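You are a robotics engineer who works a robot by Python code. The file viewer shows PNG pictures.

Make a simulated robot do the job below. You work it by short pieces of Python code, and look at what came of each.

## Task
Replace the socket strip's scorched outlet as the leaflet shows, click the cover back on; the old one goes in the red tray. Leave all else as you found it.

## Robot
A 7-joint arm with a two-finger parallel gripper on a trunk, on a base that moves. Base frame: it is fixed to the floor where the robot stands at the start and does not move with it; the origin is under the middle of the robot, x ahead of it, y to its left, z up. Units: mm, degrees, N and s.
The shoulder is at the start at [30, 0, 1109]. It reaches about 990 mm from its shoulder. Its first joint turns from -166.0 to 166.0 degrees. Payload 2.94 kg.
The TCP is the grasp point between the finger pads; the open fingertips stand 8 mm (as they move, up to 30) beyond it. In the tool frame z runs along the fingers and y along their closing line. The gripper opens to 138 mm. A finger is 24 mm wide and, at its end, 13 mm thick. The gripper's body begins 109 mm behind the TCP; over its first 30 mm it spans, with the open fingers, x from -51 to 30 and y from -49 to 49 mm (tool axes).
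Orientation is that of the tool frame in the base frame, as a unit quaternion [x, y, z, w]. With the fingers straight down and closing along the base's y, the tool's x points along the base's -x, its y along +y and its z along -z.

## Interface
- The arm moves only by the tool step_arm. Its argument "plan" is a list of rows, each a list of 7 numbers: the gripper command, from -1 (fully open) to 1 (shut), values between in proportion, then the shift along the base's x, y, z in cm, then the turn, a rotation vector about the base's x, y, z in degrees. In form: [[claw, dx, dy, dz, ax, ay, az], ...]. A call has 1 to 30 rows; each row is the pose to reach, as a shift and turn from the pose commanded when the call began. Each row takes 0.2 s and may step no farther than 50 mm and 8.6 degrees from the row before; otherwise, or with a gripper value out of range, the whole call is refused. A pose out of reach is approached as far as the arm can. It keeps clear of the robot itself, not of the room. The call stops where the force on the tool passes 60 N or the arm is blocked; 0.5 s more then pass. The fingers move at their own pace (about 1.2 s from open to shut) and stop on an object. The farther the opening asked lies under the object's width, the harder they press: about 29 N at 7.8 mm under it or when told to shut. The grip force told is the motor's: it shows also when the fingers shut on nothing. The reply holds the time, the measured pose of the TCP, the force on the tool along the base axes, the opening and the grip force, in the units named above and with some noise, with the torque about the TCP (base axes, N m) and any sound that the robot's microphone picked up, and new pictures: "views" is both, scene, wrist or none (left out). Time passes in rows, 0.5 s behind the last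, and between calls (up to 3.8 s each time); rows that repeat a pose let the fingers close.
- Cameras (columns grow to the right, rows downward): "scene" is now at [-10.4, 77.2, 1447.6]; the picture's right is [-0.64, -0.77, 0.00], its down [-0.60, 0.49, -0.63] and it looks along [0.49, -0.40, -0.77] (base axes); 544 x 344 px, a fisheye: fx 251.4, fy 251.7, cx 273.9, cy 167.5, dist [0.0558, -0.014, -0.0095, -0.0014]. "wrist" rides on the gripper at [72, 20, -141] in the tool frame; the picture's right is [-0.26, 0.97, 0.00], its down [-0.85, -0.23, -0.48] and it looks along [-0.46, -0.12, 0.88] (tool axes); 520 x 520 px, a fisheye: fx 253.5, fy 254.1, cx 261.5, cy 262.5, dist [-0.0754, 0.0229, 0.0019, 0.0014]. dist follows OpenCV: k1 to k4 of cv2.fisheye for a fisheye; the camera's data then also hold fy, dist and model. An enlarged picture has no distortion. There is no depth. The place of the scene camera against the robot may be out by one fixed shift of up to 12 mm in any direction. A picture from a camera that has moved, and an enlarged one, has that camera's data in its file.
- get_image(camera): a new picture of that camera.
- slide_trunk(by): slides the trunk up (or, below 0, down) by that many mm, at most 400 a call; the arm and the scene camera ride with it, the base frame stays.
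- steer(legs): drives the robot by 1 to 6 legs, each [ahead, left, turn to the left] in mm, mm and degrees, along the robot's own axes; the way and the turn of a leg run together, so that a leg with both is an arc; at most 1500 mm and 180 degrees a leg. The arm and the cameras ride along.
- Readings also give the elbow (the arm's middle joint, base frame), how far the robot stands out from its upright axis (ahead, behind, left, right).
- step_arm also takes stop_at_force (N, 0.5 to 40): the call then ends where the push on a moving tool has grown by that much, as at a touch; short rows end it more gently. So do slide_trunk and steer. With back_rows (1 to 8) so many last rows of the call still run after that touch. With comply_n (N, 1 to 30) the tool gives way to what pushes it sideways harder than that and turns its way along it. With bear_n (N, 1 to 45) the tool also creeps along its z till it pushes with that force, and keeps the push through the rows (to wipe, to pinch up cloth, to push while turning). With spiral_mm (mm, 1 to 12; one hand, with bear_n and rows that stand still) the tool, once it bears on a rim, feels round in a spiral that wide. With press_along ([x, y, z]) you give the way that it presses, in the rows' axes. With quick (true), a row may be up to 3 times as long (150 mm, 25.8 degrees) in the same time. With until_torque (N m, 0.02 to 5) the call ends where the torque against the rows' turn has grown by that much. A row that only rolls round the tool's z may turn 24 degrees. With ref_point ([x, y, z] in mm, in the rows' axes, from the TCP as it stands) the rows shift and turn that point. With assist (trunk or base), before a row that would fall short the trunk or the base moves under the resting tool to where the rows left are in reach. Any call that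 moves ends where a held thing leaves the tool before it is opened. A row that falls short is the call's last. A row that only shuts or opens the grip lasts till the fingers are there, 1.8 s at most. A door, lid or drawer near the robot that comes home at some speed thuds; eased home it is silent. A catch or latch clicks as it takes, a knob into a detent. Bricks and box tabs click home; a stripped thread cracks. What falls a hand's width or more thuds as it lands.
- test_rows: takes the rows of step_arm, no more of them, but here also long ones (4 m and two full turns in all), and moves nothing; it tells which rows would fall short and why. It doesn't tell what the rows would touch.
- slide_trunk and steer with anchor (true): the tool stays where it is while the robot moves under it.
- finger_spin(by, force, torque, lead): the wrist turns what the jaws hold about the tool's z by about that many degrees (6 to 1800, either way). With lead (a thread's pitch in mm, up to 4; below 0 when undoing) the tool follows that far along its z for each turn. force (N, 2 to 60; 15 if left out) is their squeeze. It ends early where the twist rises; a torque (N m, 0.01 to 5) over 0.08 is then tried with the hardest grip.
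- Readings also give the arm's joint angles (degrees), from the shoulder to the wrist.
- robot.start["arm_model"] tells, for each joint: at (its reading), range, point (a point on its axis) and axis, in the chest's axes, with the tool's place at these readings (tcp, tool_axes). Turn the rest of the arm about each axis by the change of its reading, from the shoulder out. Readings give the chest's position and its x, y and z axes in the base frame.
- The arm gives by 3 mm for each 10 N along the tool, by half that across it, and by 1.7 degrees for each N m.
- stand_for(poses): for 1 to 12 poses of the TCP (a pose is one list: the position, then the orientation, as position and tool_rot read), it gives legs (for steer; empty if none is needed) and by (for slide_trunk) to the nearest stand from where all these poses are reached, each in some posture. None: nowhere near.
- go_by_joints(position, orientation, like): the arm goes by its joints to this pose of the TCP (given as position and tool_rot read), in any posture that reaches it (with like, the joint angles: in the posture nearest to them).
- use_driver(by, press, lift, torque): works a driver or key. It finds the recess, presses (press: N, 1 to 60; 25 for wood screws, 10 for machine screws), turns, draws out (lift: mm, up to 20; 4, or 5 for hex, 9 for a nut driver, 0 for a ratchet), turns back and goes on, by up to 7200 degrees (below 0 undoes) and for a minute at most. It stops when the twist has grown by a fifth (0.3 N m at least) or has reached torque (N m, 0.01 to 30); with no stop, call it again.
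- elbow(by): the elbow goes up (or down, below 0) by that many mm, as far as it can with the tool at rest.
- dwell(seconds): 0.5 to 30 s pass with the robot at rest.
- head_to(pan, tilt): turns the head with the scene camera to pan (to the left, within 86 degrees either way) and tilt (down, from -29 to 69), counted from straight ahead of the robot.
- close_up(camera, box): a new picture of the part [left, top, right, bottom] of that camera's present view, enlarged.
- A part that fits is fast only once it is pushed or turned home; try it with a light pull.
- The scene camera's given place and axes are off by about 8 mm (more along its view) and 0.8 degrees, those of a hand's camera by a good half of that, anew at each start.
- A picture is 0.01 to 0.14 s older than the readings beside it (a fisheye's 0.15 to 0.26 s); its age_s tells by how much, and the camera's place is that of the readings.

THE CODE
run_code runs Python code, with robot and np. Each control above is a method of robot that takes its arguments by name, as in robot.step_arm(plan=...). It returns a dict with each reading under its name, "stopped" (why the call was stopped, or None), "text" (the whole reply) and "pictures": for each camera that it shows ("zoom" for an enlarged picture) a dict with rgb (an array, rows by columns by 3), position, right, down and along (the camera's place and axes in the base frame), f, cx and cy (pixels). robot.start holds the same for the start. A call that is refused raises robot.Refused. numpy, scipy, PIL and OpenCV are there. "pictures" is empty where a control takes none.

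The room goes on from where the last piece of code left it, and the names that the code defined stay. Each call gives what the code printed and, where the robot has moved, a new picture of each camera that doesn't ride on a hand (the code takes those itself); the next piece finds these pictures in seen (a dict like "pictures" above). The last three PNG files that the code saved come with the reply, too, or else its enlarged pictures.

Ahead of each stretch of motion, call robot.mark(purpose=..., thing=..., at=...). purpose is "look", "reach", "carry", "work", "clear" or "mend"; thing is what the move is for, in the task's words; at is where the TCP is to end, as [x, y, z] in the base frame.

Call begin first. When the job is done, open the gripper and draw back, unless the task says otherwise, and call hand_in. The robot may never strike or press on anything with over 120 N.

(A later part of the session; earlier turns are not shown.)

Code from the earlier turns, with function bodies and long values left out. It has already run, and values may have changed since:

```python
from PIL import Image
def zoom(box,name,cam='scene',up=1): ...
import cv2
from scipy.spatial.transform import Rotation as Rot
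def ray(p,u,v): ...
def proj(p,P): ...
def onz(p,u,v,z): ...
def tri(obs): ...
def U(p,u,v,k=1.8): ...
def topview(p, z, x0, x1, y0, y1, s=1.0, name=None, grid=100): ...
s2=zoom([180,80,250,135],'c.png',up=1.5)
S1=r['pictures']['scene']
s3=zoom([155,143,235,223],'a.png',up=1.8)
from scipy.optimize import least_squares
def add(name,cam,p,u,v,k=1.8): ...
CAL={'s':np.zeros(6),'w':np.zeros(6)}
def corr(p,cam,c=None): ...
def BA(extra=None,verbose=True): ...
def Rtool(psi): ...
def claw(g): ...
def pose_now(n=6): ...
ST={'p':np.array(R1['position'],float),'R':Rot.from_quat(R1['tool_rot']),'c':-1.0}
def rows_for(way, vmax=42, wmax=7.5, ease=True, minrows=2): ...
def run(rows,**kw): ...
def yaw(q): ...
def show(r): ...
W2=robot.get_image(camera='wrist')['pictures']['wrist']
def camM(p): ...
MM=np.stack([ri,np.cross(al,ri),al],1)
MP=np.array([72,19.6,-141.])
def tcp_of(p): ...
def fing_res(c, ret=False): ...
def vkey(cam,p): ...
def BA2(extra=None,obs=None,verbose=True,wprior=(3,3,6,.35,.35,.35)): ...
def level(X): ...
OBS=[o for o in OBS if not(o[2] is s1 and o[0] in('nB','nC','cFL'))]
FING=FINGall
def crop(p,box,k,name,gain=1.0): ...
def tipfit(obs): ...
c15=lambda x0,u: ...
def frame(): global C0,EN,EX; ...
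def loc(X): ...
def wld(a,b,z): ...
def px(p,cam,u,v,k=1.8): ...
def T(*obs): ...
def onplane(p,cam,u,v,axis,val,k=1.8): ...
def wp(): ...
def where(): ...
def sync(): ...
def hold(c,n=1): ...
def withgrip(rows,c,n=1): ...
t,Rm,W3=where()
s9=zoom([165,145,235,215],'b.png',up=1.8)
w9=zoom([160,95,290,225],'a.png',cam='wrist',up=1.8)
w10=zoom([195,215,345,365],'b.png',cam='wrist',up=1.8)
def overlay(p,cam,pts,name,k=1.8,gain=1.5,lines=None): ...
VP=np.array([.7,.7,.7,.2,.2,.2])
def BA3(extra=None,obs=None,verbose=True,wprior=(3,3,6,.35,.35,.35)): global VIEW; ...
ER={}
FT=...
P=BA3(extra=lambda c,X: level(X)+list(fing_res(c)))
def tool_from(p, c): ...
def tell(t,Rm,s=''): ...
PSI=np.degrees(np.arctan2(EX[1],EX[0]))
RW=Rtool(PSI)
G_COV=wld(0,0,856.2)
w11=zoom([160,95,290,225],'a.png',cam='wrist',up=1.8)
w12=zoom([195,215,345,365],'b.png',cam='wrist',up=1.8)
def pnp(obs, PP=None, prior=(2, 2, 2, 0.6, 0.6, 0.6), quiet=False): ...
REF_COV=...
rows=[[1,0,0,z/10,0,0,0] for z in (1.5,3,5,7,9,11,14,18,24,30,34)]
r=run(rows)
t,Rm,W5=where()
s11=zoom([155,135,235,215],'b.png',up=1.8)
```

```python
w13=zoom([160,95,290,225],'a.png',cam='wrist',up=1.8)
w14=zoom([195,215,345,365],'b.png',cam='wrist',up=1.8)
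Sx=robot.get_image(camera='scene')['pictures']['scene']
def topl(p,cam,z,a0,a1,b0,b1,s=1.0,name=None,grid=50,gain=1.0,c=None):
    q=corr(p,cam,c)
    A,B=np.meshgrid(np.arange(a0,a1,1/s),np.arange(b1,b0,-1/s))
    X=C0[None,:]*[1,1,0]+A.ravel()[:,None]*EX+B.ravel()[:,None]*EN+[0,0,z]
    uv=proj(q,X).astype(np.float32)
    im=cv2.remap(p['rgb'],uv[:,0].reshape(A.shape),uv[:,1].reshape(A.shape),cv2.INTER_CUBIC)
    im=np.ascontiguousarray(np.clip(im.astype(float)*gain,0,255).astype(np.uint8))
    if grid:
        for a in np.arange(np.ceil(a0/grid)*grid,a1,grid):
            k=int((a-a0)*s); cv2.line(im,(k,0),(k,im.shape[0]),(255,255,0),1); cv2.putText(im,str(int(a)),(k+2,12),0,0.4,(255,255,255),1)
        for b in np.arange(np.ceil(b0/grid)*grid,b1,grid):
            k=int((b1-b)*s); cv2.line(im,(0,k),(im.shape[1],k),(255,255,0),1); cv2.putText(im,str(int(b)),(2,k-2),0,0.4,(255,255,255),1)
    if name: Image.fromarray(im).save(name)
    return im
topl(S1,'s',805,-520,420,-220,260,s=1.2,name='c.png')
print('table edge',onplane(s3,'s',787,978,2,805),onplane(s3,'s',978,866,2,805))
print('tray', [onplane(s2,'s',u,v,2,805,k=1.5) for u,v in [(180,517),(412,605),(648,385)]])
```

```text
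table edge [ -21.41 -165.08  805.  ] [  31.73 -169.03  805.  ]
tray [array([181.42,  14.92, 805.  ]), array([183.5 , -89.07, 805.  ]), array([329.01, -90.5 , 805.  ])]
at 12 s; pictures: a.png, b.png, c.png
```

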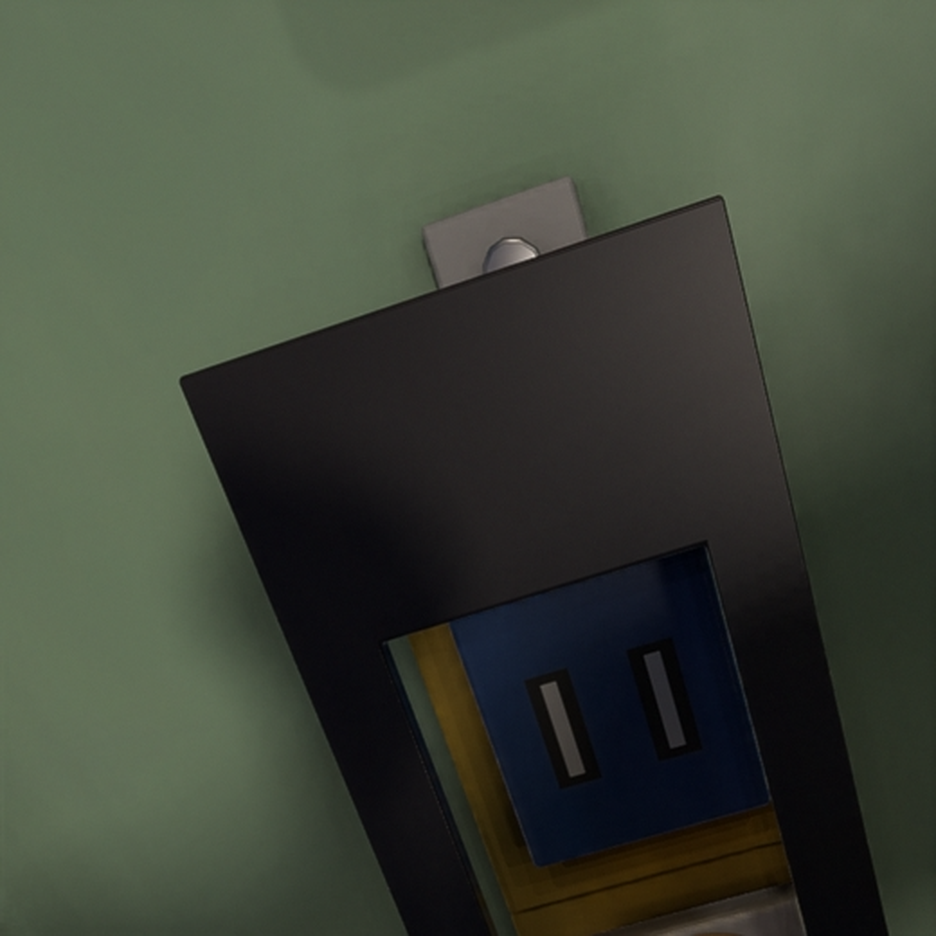

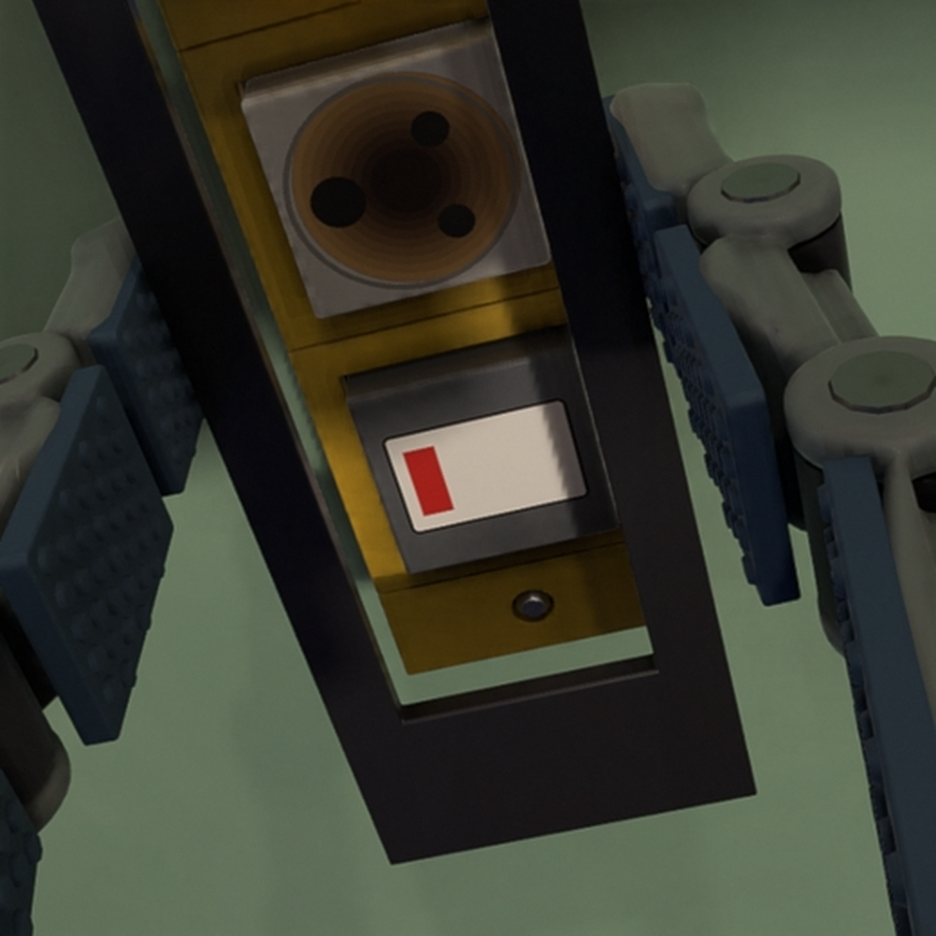

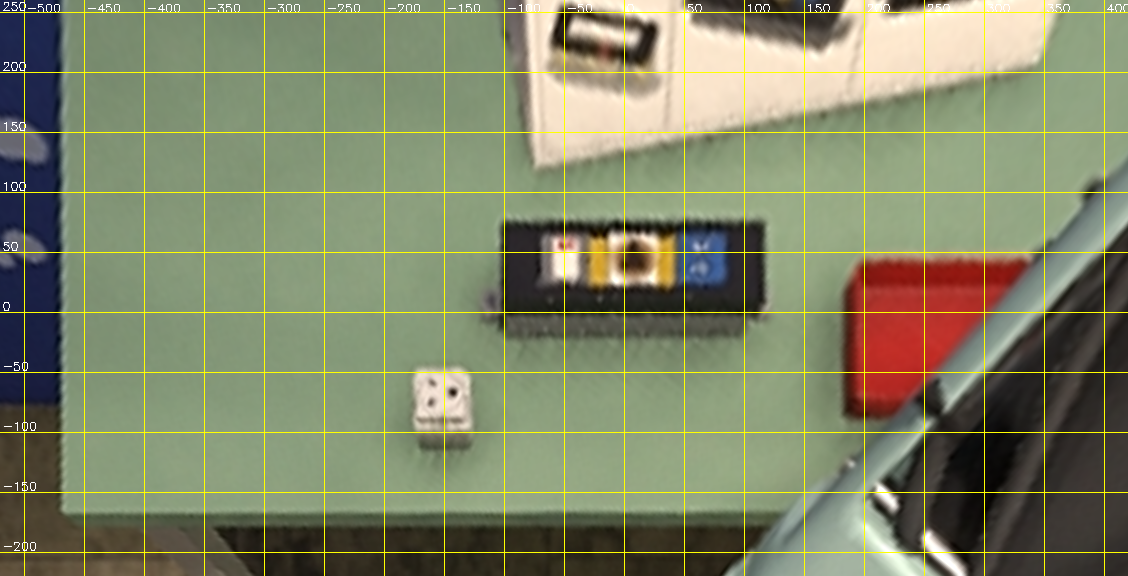

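```python
c5,t5,R5=pnp([(w13,dict(u1=(562,729),u2=(665,700),tRR=(423,227),tFR=(572,177))),(w14,dict(ob=(338,202),o1=(456,221),o2=(430,129),rRR=(403,452),rFR=(434,446),rFL=(454,509),rRL=(423,516)))])
def spline_rows(way,vmax=40,c=None,R=None,v0=0.35,v1=0.3,rad=25,wmax=7.5):
    # flowing path: corners of the polyline are rounded; rotation and claw are spread over the way
    Pp=[ST['p']]+[np.array(w,float) for w in way]
    pts=[Pp[0]]
    for i in range(1,len(Pp)-1):
        a,b,cc=Pp[i-1],Pp[i],Pp[i+1]
        r1=min(rad,np.linalg.norm(b-a)*(0.9 if i==1 else 0.5)); r2=min(rad,np.linalg.norm(cc-b)*(0.9 if i==len(Pp)-2 else 0.5))
        p0=b+(a-b)/np.linalg.norm(a-b)*r1; p1=b+(cc-b)/np.linalg.norm(cc-b)*r2
        for s in np.linspace(0,1,12): pts.append((1-s)**2*p0+2*s*(1-s)*b+s*s*p1)
    pts.append(Pp[-1]); pts=np.array(pts)
    S=np.r_[0,np.cumsum(np.linalg.norm(np.diff(pts,axis=0),axis=1))]
    R=ST['R'] if R is None else R; dR=(R*ST['R'].inv()).as_rotvec(); c=ST['c'] if c is None else c
    n=3
    while True:
        w=np.ones(n); w[0]=v0; w[-1]=v1
        if n>=5: w[1]=(1+v0)/2+.05; w[-2]=(1+v1)/2
        if S[-1]/w.sum()<=vmax and np.degrees(np.linalg.norm(dR))/w.sum()<=wmax: break
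        n+=1
    f=np.cumsum(w)/w.sum(); rows=[]
    for a in f:
        p=np.array([np.interp(a*S[-1],S,pts[:,k]) for k in range(3)])
        rows.append([float(v) for v in [ST['c']+(c-ST['c'])*min(1,a*1.3)]+list((p-ST['p'])/10)+list(np.degrees(dR*a))])
    return rows
def touch_down(dz,force=4,step=2.0,**kw):
    n=int(np.ceil(dz/step)); return run([[ST['c'],0,0,-dz*(i+1)/n/10,0,0,0] for i in range(n)],stop_at_force=force,**kw)
PC=wld(-250,15,825)
robot.mark(purpose='carry',thing='cover',at=PC.tolist())
r=run(spline_rows([wld(-15,0,897),wld(-250,15,897),wld(-250,15,832)],rad=35))
r=touch_down(13,force=3)
t,Rm,W6=where()
Image.fromarray(W6['rgb']).resize((1040,1040),Image.LANCZOS).save('a.png')
s12=zoom([155,143,235,223],'b.png',up=1.8)
s13=zoom([80,170,170,260],'c.png',up=1.8)
```

```text
res [0.6 0.4 0.5 0.4 0.3 0.4 0.4 0.7 0.2 0.5 0.3] v [ 0.27 -0.77 -1.13  0.04 -0.27  0.01]
seen local [ -0.09  -0.37 889.3 ] yaw rel -0.07 tilt(ex,en) [-0.13  0.34]
t 13.9 pos [621.2, 239.4, 832.7] cmd [621.62 235.97 832.  ] yaw (np.float64(-68.07887814050463), array([-0.06,  0.32])) F [-0.5, 0.0, -0.6] T [0.02, -0.03, 0.0] gap 59.5 grip 28.3 stop None
["joints allow a turn about the tool's z of: [280.0, -150.0]"]
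t 15.1 pos [619.6, 238.6, 828.9] cmd [619.6 238.6 828.9] yaw (np.float64(-68.07887814050463), array([-0.06,  0.32])) F [-0.4, 0.8, -0.1] T [-0.03, 0.01, 0.01] gap 59.5 grip 28.4 stop stopped in row 3: the force on the tool changed by as much as was asked; the commanded pose now lies on the row's line, as far along as the tool got
["joints allow a turn about the tool's z of: [280.0, -150.0]", "stopped in row 3: the force on the tool changed by as much as was asked; the commanded pose now lies on the row's line, as far along as the tool got"]
cam-TCP [620.32 237.61 827.48] local [-252.02   14.4   827.48] yaw -67.96 tilt(ex,en) [-0.25 -0.04]
at 15 s; pictures: scene, a.png, b.png, c.png
```

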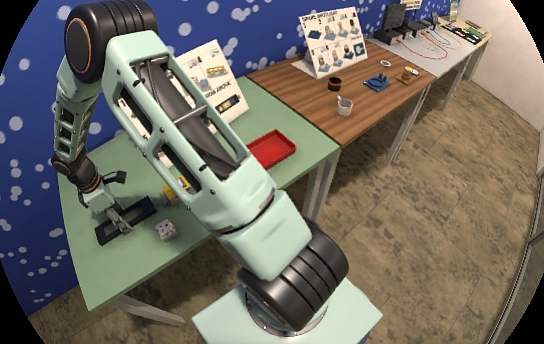

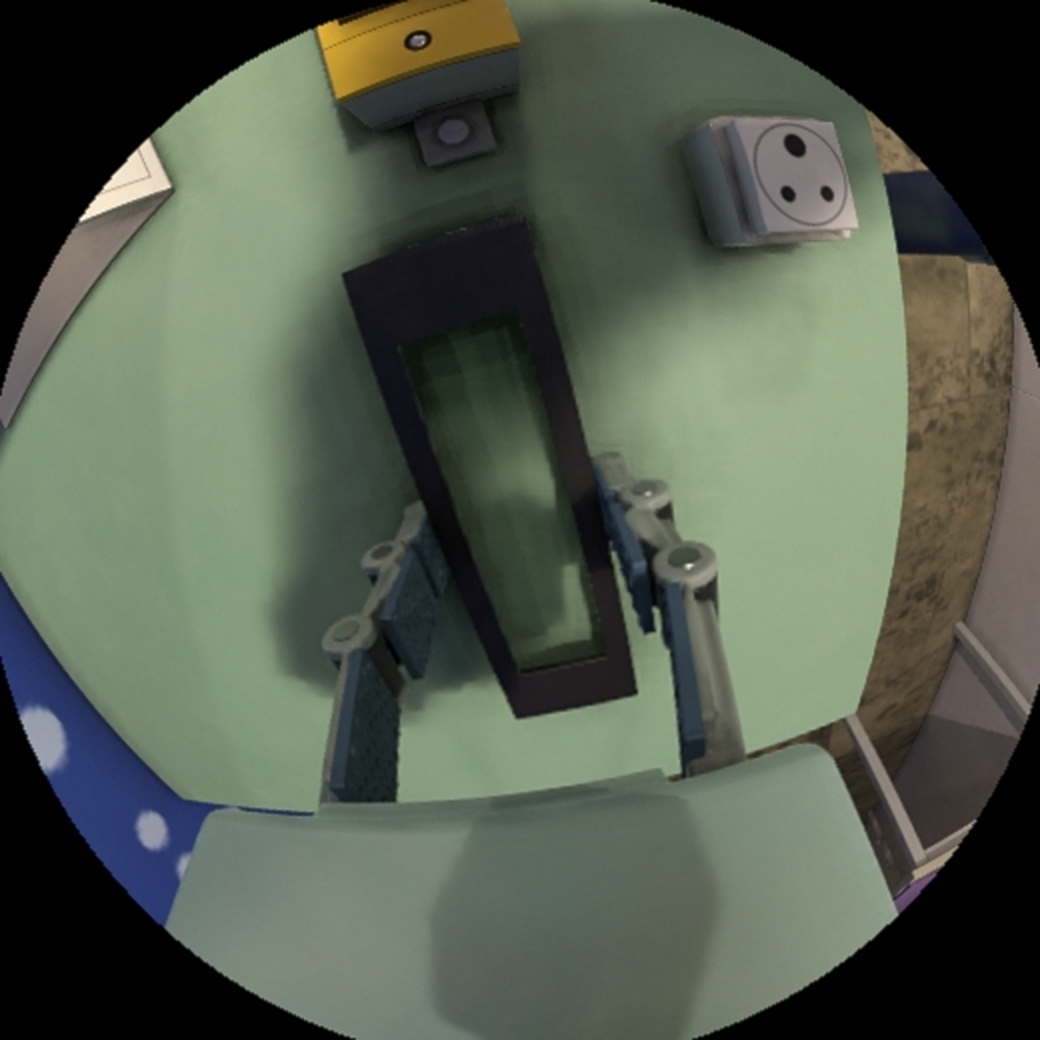

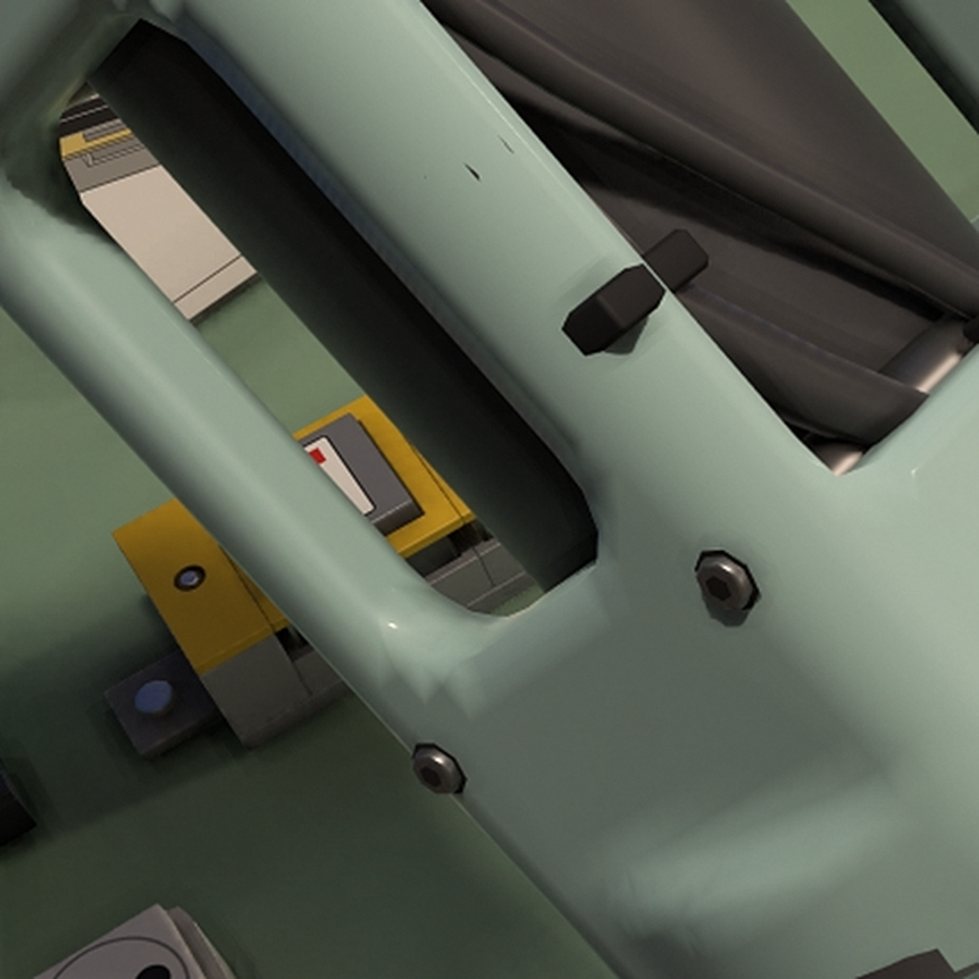

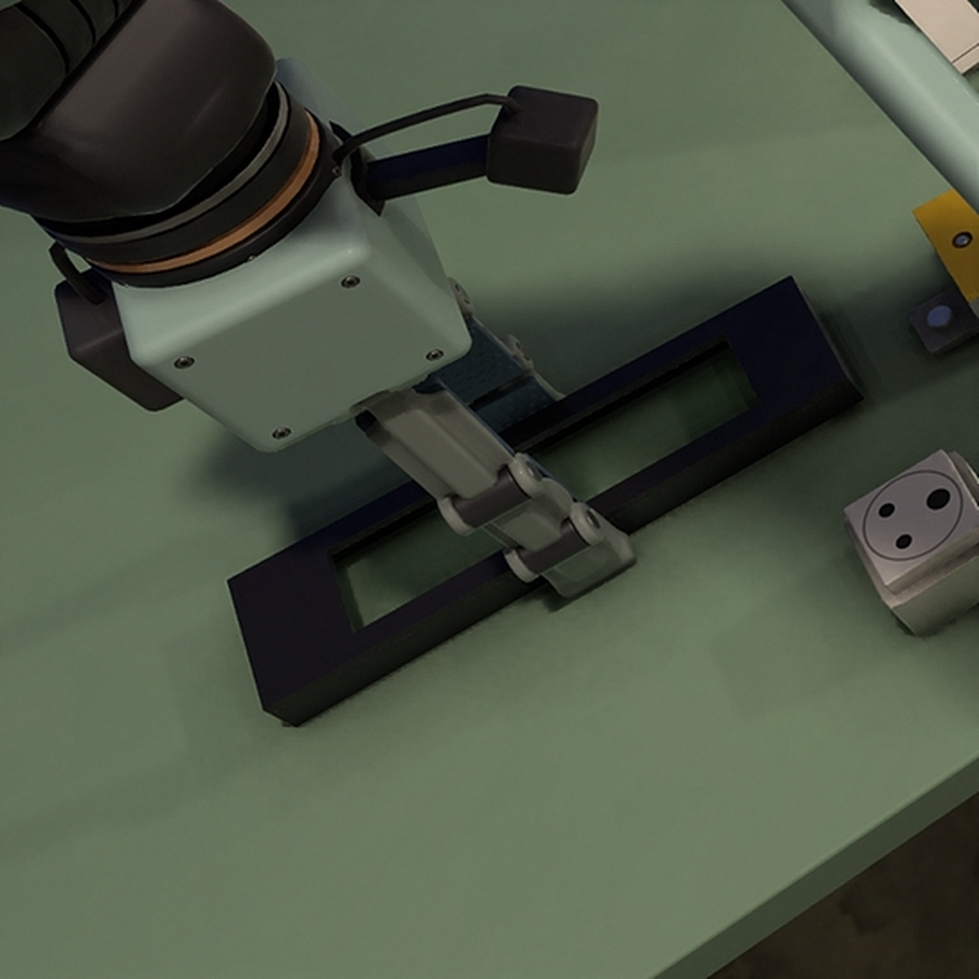

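```python
w15=zoom([150,0,275,110],'a.png',cam='wrist',up=1.8)
w16=zoom([335,45,435,135],'b.png',cam='wrist',up=1.8)
s14=zoom([92,205,136,249],'c.png',up=1.8)
im=Image.open('c.png'); Image.fromarray(np.clip(np.array(im).astype(float)*2,0,255).astype(np.uint8)).save('c.png')
```

```text
at 15 s; pictures: a.png, b.png, c.png
```

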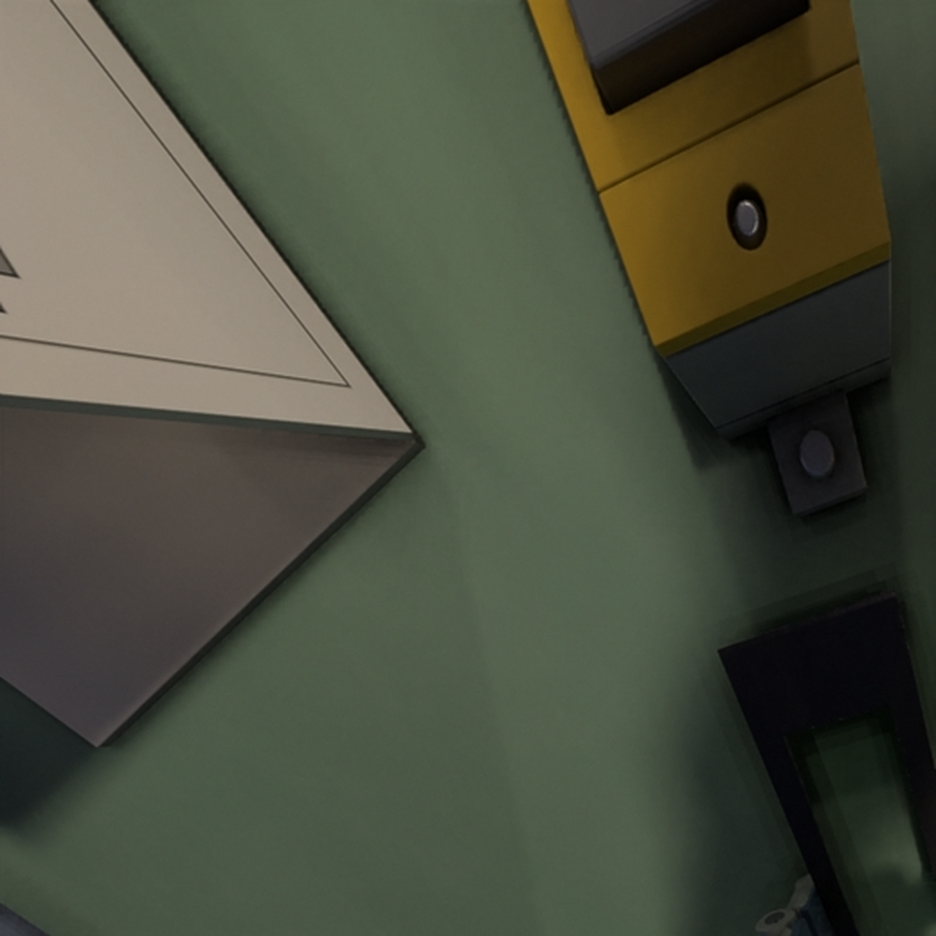

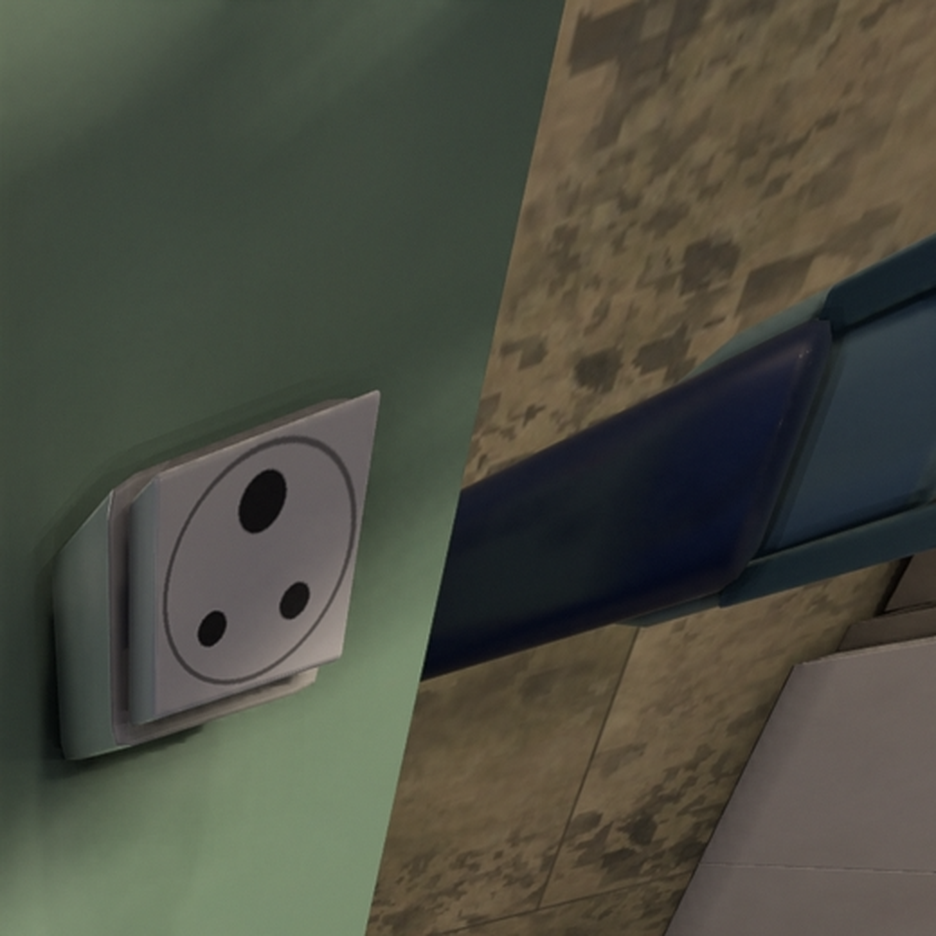

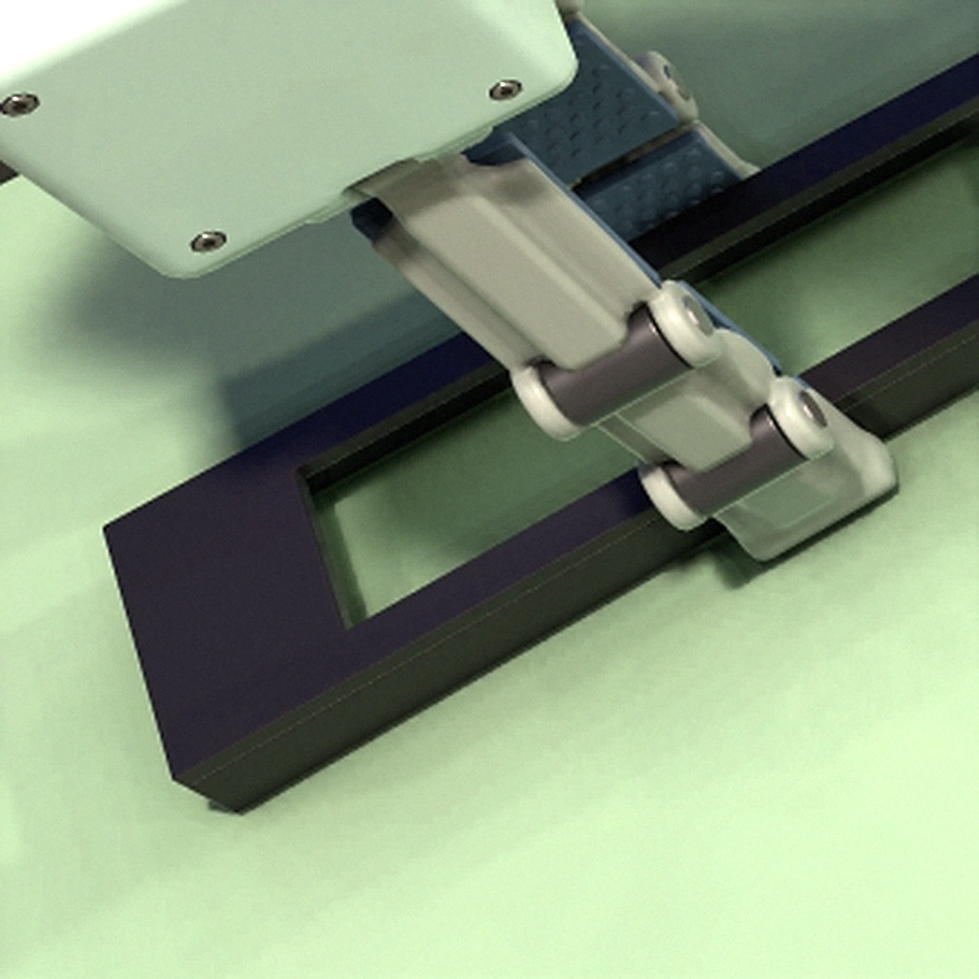

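```python
for p,cam,d in [
 (w15,'w',dict(yRL=(655,346),yFL=(890,242),yFLb=(890,261),yRLb=(663,357),pinL=(746,216),scL=(817,452),tRL=(792,513),tFL=(866,489))),
 (w16,'w',dict(nb=(262,501),n2=(211,628),n1=(293,600),nA=(159,476),nB=(380,390),nC=(341,656),nD=(152,715))),
 (s12,'s',dict(yRL=(112,533),yFL=(198,669),pinL=(188,578),scL=(154,695),tRL=(104,689),tFL=(143,750))),
 (s13,'s',dict(nb=(938,498),n2=(886,510),n1=(904,541),nA=(944,450),nD=(844,510),nC=(887,583),yRL=(912,210),pinL=(962,240),scL=(939,315))),
 (s11,'s',dict(yFL=(195,765),yFLb=(199,773),scL=(150,793),tRL=(101,792),tFL=(141,851),tFR=(931,399),rRR=(314,545),rRL=(266,571))),
 (w14,'w',dict(yRL=(411,675),pinL=(534,604),ob=(338,202),o1=(456,221),o2=(430,129),rRR=(403,452),rFR=(434,446),rFL=(454,509),rRL=(423,516))),
 (w13,'w',dict(u1=(562,729),u2=(665,700),tRR=(423,227),tFR=(572,177))),
 (s3,'s',dict(scL=(155,699),tRL=(106,692),tFL=(145,756),tFR=(932,304))),
 ]:
    for n,(u,v) in d.items(): add(n,cam,p,u,v)
P=BA3(extra=lambda c,X: level(X)+list(fing_res(c)))
frame(); PSI=np.degrees(np.arctan2(EX[1],EX[0])); RW=Rtool(PSI)
for k in P: print(k,loc(P[k]),ER[k])
print([tipfit(f) for f in FT])
for w in (W5,W6): tell(*tool_from(w,CAL['w']+VIEW[vkey('w',w)]),'seen'); tell(*tcp_of(w),'read')
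cC,tC,RC=pnp(REF_COV)
```

```text
{'s': array([ 8.77,  8.92,  8.68, -0.55, -0.19, -0.43]), 'w': array([  1.36,  -2.65, -16.31,   0.32,  -0.02,   0.14])} sd [2.31 3.96 4.52 0.14 0.18 0.12 0.47 2.7  5.04 0.12 0.13 0.11] cost 99.2759127471908
s [ -10.4   77.2 1447.6] [ 0.26 -0.09  0.25  0.01  0.03 -0.01]
s [ 219.7  -95.8 1447.6] [-0.27 -0.03  0.42  0.   -0.02 -0.  ]
s [ 220.1  -96.  1446.8] [-0.03  0.24 -0.16 -0.04 -0.01 -0.  ]
s [ 220.1  -96.  1447.6] [-0.04  0.2  -0.21 -0.03 -0.01  0.01]
s [ 220.2  -96.  1447.6] [-0.03  0.29 -0.3  -0.02 -0.02 -0.02]
w [ 266.1 -297.9 1103.6] [ 0.05  0.11 -0.06 -0.09  0.13 -0.  ]
w [ 618.5 -336.6 1103.4] [-0.    0.49 -0.11  0.03 -0.04  0.  ]
w [629.5 163.  968.2] [-0.91 -0.16 -0.03  0.09 -0.21 -0.12]
w [707.3 -73.5 997. ] [-0.48 -0.68 -0.37 -0.05 -0.05  0.13]
w [ 709.   -75.  1029.4] [ 0.12 -0.36 -0.64 -0.02 -0.11  0.08]
w [ 717.   -78.7 1064.6] [0.56 0.91 0.5  0.06 0.03 0.21]
[700.78  -1.28 852.92] -68.01315696003333
bFR [ 70.33 -18.54 854.06] [2.  1.7 1.6 2.5 0.6 1.9]
bRR [ 70.24  18.36 854.32] [0.7 0.7 0.5 0.7 0.8]
cFL [-101.43  -29.63  853.01] [1.1 2.2 0.5 1.  0.9 0.4 0.3]
cFLb [-101.97  -29.33  835.91] [1.6 0.7 2.4 0.3]
cFR [101.64 -29.93 852.76] [1.5 2.8 3.2 1.1 1.1 0.9]
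cFRb [101.12 -29.33 836.65] [0.1 0.1]
cRL [-101.75   29.63  852.9 ] [0.6 0.4 0.4 0.8 0.1 0.3 0.5]
cRR [101.55  29.93 853.  ] [0.2 0.6 1.  0.5 0.5 0.3]
n1 [-155.   -104.75  846.61] [0.5 0.3 0.8 1.3 0.5 0.3]
n2 [-155.2   -89.67  846.75] [0.7 0.4 0.7 0.3 0.6 0.8]
nA [-130.85  -79.52  846.22] [0.3 0.8 1.  0.3 0.8 2.1]
nB [-130.36 -115.16  846.17] [0.6 0.9 1.  0.6]
nC [-166.31 -115.54  846.2 ] [0.5 1.  0.2 0.8 1.7]
nD [-166.67  -79.46  845.97] [0.4 1.2 1.5 0.9 2.3 1.5]
nb [-139.26  -97.09  846.82] [0.3 0.7 0.5 1.  0.6 0.7]
o1 [ -7.66  -6.48 855.05] [0.3 0.3 0.1 0.6 0.1 0.4 0.4]
o2 [  7.49  -6.57 855.18] [0.5 0.3 0.3 0.4 0.4 0.5]
ob [ -0.12   9.46 854.9 ] [0.6 0.9 1.1 0.5 0.3 0.2 0.3]
pinL [-87.55  -0.16 848.75] [0.7 1.3 1.2 0.8]
rFL [-58.96   7.25 854.58] [0.6 0.7 0.4 0.3 0.4 0.2]
rFR [-45.71   7.06 854.81] [0.8 0.7 1.6 1.  0.7 0.3]
rRL [-58.69  12.41 854.94] [0.5 0.9 2.5 1.1 0.5 0.4 0.3]
rRR [-45.45  12.22 855.09] [0.7 1.1 0.3 0.4 0.6 0.7 0.5]
scL [-109.87   -0.38  814.89] [0.3 0.7 0.5 0.3 0.7]
tFL [-119.44  -11.62  810.09] [2.1 2.5 1.7 1.1]
tFR [119.95 -11.59 810.12] [0.4 1.2 0.6 1.4 0.2 0.4]
tRL [-119.36   12.03  811.13] [0.4 0.1 2.5 0.7]
tRR [119.87  11.81 811.32] [0.4 0.1 0.5]
u1 [ 52.01   7.72 855.22] [0.4 0.4 0.7 0.2 0.5 0.5]
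u2 [ 51.95  -7.54 854.95] [0.7 1.7 1.  0.3 0.2 0.2]
yFL [-97.14 -26.1  847.76] [0.4 0.5 1.6]
yFLb [-97.53 -25.93 844.23] [0.5 1.6]
yRL [-97.73  25.38 848.86] [0.6 1.  0.6 0.6]
[(array([11.96, 46.36, 14.02]), np.float64(0.20783977770828033)), (array([11.71, 37.18, 16.93]), np.float64(0.40148068477917676))]
seen local [ -0.53  -0.1  889.15] yaw rel -0.07 tilt(ex,en) [-0.23  0.18]
read local [ -1.14  -0.15 888.73] yaw rel 0.06 tilt(ex,en) [-0.23  0.12]
seen local [-250.85   16.22  827.31] yaw rel 0.06 tilt(ex,en) [-0.1   0.17]
read local [-251.64   14.83  827.48] yaw rel 0.06 tilt(ex,en) [-0.25 -0.04]
res [0.6 1.7 0.7 1.4 0.1 0.6 0.4 0.7 0.7 0.5 0.4 1.  0.6 0.7 0.7 0.  0.9] v [ 0.51  0.06  0.17  0.04 -0.16  0.08]
seen local [ -0.8   -0.02 855.66] yaw rel -0.09 tilt(ex,en) [-0.18  0.16]
at 15 s; pictures: none, as the robot has not moved
```

```python
def seen_sync(t,Rm): ST['p']=np.array(t); ST['R']=Rot.from_matrix(Rm)
tCov,RCov=tool_from(W6,CAL['w']+VIEW[vkey('w',W6)])
seen_sync(tCov,RCov)
robot.mark(purpose='clear',thing='cover',at=wld(-250,16,870).tolist())
r=run(hold(claw(72))+[[claw(72),0,0,z/10,0,0,0] for z in (6,20)]) if False else None
G_RET=wld(0,0,863.5)
rows=hold(claw(72))
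st_c=ST['c']; ST['c']=claw(72)
path=spline_rows([wld(-251,16,897),wld(0,0,897),G_RET+[0,0,1]],c=claw(66),R=RW,rad=35,v0=0.3,v1=0.2)
r=run(rows)
robot.mark(purpose='reach',thing='yellow retaining plate',at=G_RET.tolist())
r=run(path)
t,Rm,W7=where()
w17=zoom([160,95,290,225],'a.png',cam='wrist',up=1.8)
w18=zoom([195,215,345,365],'b.png',cam='wrist',up=1.8)
s15=zoom([160,145,235,220],'c.png',up=1.8)
```

```text
t 15.6 pos [619.6, 238.6, 828.8] cmd [621.91 237.4  827.31] yaw (np.float64(-68.07887814050463), array([-0.06,  0.32])) F [-0.5, 0.2, -0.3] T [-0.02, 0.03, -0.02] gap 72.8 grip 0.0 stop None
['mean force: [-0.19, -0.07, 0.15]', "joints allow a turn about the tool's z of: [280.0, -150.0]"]
t 18.1 pos [696.7, -0.6, 865.8] cmd [700.78  -1.28 864.5 ] yaw (np.float64(-67.98413255683496), array([-0.1 ,  0.06])) F [0.1, 0.6, 0.0] T [0.01, -0.02, 0.02] gap 66.4 grip 0.1 stop None
["joints allow a turn about the tool's z of: [320.0, -130.0]"]
cam-TCP [698.21  -2.4  863.49] local [  0.07  -2.81 863.49] yaw -67.98 tilt(ex,en) [-0.05 -0.23]
at 18 s; pictures: scene, a.png, b.png, c.png
```

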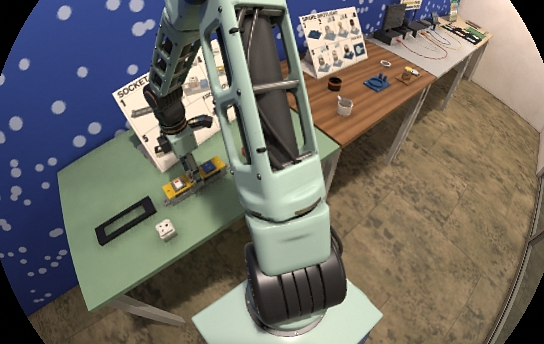

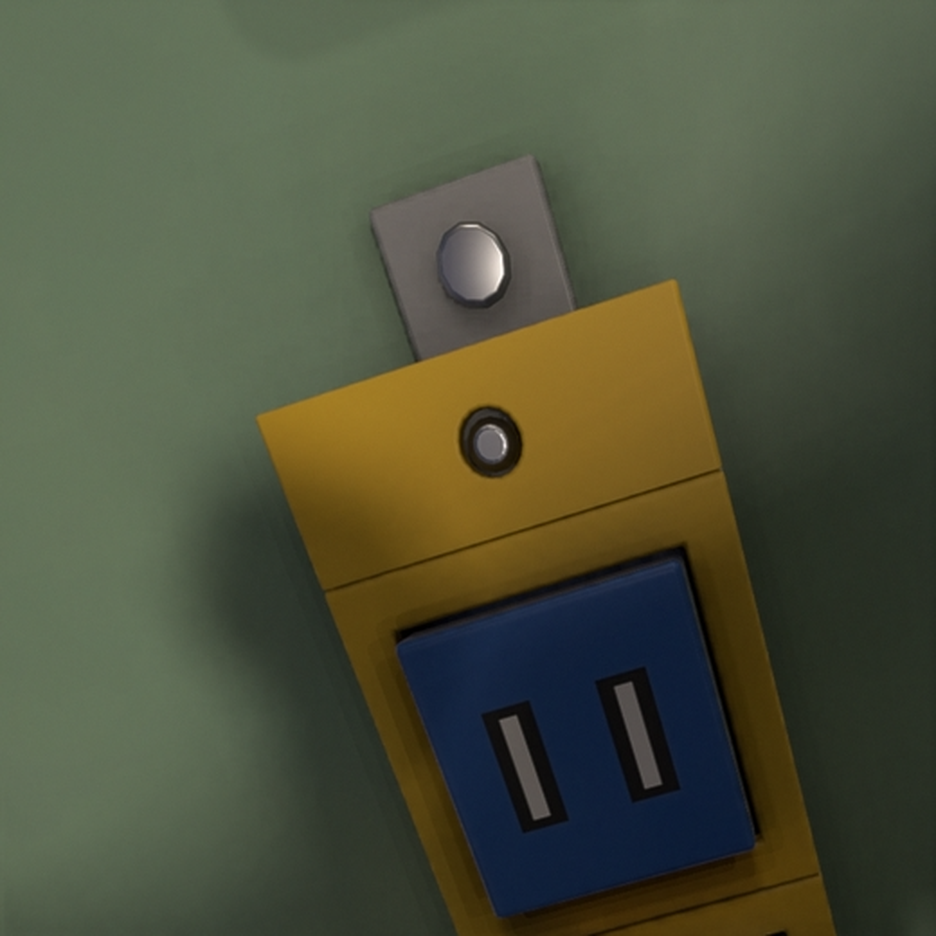

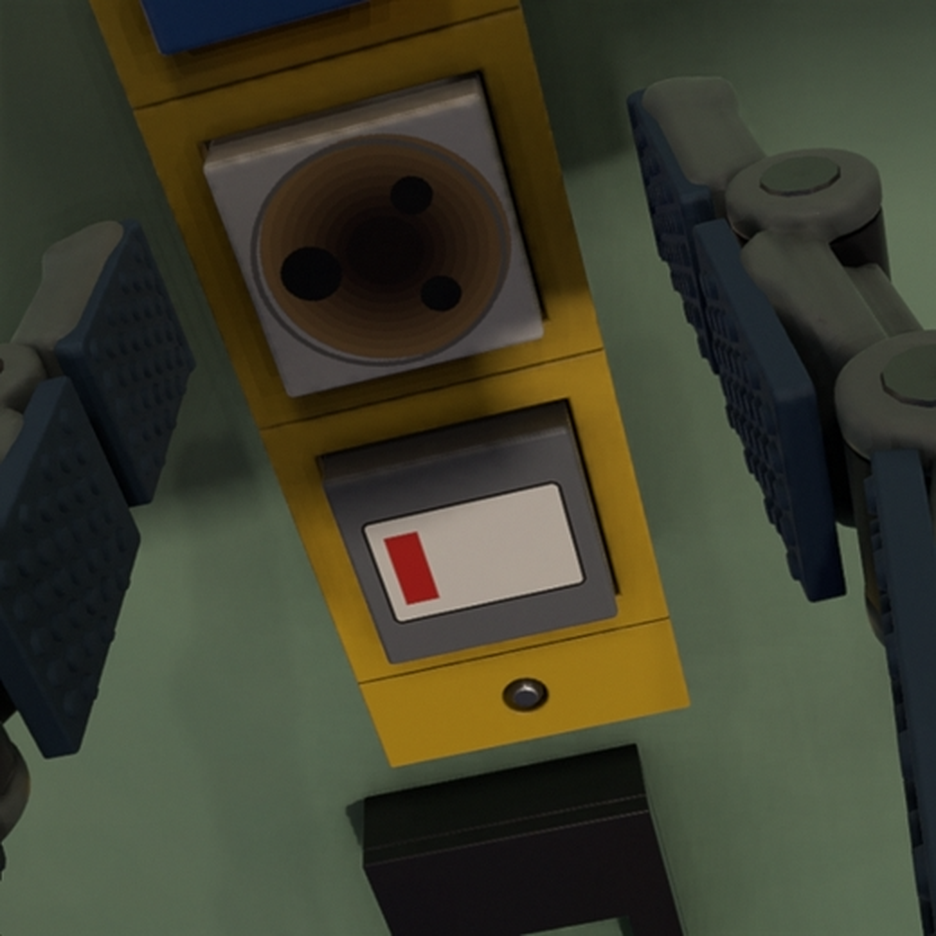

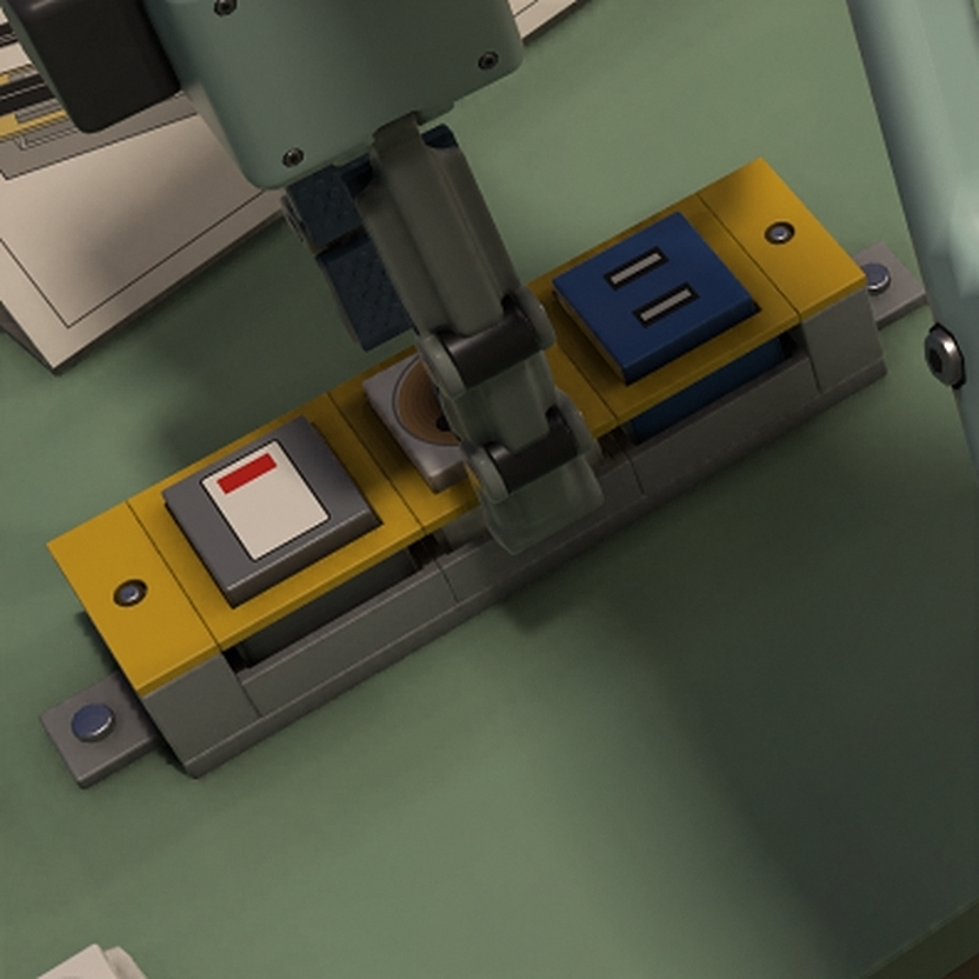

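```python
for p,cam,d in [
 (w17,'w',dict(yRR=(257,417),yFR=(677,280),pinR=(490,443),scR=(474,264),tRR=(370,211),tFR=(534,154),u1=(525,767),u2=(638,735),bRR=(396,645),bFR=(680,558),bRL=(497,918),bFL=(755,849))),
 (w18,'w',dict(yRL=(392,768),yFL=(690,706),pinL=(526,694),ob=(311,273),o1=(441,293),o2=(411,195),rRR=(384,538),rFR=(417,532),rFL=(439,598),rRL=(406,604),oRL=(290,397),oFL=(543,335),oRR=(205,166),oFR=(479,90),gRL=(391,664),gFL=(619,617))),
 (s15,'s',dict(yRL=(46,545),yFL=(139,688),yRR=(761,157),yFR=(867,279),yFLb=(143,697),pinL=(130,592),pinR=(780,232),scL=(92,720),u1=(636,267),u2=(667,305),bRR=(679,211),bFR=(755,303),bRL=(552,281),bFL=(623,372),rRL=(217,481),rRR=(269,453),rFR=(277,467),rFL=(225,495),gRL=(162,494),gFL=(228,594),oRL=(362,383),oFL=(431,478))),
 (w10,'w',dict(oRL=(299,447),oFL=(568,383),oRR=(208,202),oFR=(501,123))),
 (s3,'s',dict(oRL=(406,384),oFL=(471,472),oRR=(529,318),oFR=(597,403))),
 ]:
    for n,(u,v) in d.items(): add(n,cam,p,u,v)
P=BA3(extra=lambda c,X: level(X)+list(fing_res(c)))
frame(); PSI=np.degrees(np.arctan2(EX[1],EX[0])); RW=Rtool(PSI)
for k in P:
    if k[0] in 'ypobsg': print(k,loc(P[k]),ER[k])
FT.append([(w18,(u+.5)/1.8-.5,(v+.5)/1.8-.5,sx,sy) for u,v,sx,sy in [(628,98,1,1),(135,221,1,-1),(196,364,-1,-1)]])
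print([tipfit(f) for f in FT])
t7,R7=tool_from(W7,CAL['w']+VIEW[vkey('w',W7)]); tell(t7,R7,'seen')
tCov,RCov=tool_from(W6,CAL['w']+VIEW[vkey('w',W6)]); tell(tCov,RCov,'cover release')
print('rear tip from scene',onplane(s15,'s',365,351,1,loc(t7)[1]+33.9))
```

```text
{'s': array([ 7.25,  9.11,  8.6 , -0.54, -0.07, -0.45]), 'w': array([  1.42,  -2.61, -16.4 ,   0.35,  -0.04,   0.14])} sd [2.15 3.94 4.5  0.14 0.17 0.12 0.47 2.69 5.02 0.11 0.13 0.11] cost 125.09960163974904
s [ -10.4   77.2 1447.6] [ 0.22 -0.11  0.25  0.01  0.03 -0.01]
s [ 219.7  -95.8 1447.6] [-0.19 -0.    0.46 -0.01 -0.01  0.01]
s [ 220.1  -96.  1446.8] [ 0.04  0.24 -0.19 -0.03 -0.   -0.01]
s [ 220.1  -96.  1447.6] [ 0.03  0.21 -0.18 -0.04 -0.    0.01]
s [ 220.2  -96.  1447.6] [-0.02  0.27 -0.31 -0.02 -0.01 -0.01]
s [ 220.2  -95.9 1446.9] [-0.12  0.17  0.01 -0.01 -0.01 -0.02]
w [ 266.1 -297.9 1103.6] [ 0.07  0.12 -0.   -0.06  0.11  0.02]
w [ 618.5 -336.6 1103.4] [-0.21  0.55 -0.06  0.06 -0.07  0.02]
w [629.5 163.  968.2] [-1.11 -0.33  0.24  0.07 -0.2  -0.13]
w [707.3 -73.5 997. ] [-0.52 -1.01  0.01 -0.05 -0.07  0.12]
w [ 707.6  -76.4 1004.5] [ 0.04  1.82 -3.31 -0.2   0.01  0.  ]
w [ 709.   -75.  1029.4] [ 0.14 -0.66 -0.34 -0.02 -0.14  0.07]
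w [ 717.   -78.7 1064.6] [0.54 0.71 0.83 0.09 0.01 0.19]
[700.94  -1.47 852.42] -68.01059168003762
bFL [ 33.32 -18.19 853.28] [0.1 0.3]
bFR [ 70.31 -18.53 853.39] [1.9 1.8 1.8 2.4 0.5 1.9 0.5 2.5]
bRL [ 33.49  18.41 853.59] [0.1 0.3]
bRR [ 70.22  18.34 853.79] [0.7 0.8 0.4 0.8 0.8 0.7 0.4]
gFL [-70.51 -18.5  853.63] [0.3 0.7]
gRL [-70.62  18.1  853.33] [0.2 0.4]
o1 [ -7.69  -6.5  854.56] [0.3 0.3 0.2 0.6 0.2 0.4 0.6 0.4]
o2 [  7.44  -6.55 854.67] [0.5 0.3 0.4 0.5 0.5 0.4 0.4]
oFL [-18.14 -18.29 854.02] [0.8 0.7 0.9 0.7]
oFR [ 18.5  -18.44 853.43] [0.4 0.4 0.7]
oRL [-18.32  18.13 854.18] [0.3 0.5 0.3 0.5]
oRR [ 18.04  18.13 853.63] [0.4 0.8 1.2]
ob [ -0.17   9.46 854.38] [0.5 1.  1.  0.5 0.3 0.2 0.4 0.3]
pinL [-87.58  -0.11 848.31] [1.  1.5 1.4 1.  0.7 1.3]
pinR [ 88.08   0.02 849.26] [0.2 0.4]
scL [-109.9    -0.29  814.32] [0.5 0.7 0.6 0.4 0.8 0.6]
yFL [-97.46 -25.93 848.01] [0.8 1.9 1.4 1.1 1.3]
yFLb [-97.66 -25.82 844.1 ] [0.9 1.4 1.2]
yFR [ 97.95 -25.98 847.46] [0.1 0.2]
yRL [-97.77  25.52 848.4 ] [0.7 1.2 0.5 1.1 0.5 0.7]
yRR [ 97.87  25.66 848.96] [0.1 0.3]
[(array([11.97, 46.41, 14.15]), np.float64(0.21651153675228274)), (array([11.72, 37.23, 17.07]), np.float64(0.4087112963657873)), (array([11.71, 33.75, 18.53]), np.float64(0.2280223752416468))]
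seen local [ -0.71  -2.77 867.56] yaw rel 0.03 tilt(ex,en) [-0.24 -0.18]
cover release local [-251.07   16.32  827.01] yaw rel 0.07 tilt(ex,en) [-0.12  0.16]
rear tip from scene [-12.35  31.13 849.53]
at 18 s; pictures: none, as the robot has not moved
```

```python
print(W7['age_s'],w17['age_s'],w17['position'],s15['position'])
t,Rm,W8=where(); print(W8['age_s'],W8['position'])
w19=zoom([160,95,290,225],'a.png',cam='wrist',up=1.8)
w20=zoom([195,215,345,365],'b.png',cam='wrist',up=1.8)
print(np.abs(w19['rgb'].astype(int)-w17['rgb']).mean())
def g(p): return cv2.cvtColor(p['rgb'],cv2.COLOR_RGB2GRAY).astype(np.float32)
print(cv2.phaseCorrelate(g(w17),g(w19)))
```

```text
0.198 0.198 [ 707.6  -76.4 1004.5] [ 220.2  -95.9 1446.9]
cam-TCP [698.21  -2.4  863.49] local [ -0.16  -2.88 863.49] yaw -67.98 tilt(ex,en) [-0.05 -0.23]
0.198 [ 707.6  -76.4 1004.5]
2.7947324950690335
((0.0056039712230813166, -0.003208489873486542), 0.9300396217272933)
at 18 s; pictures: a.png, b.png
```

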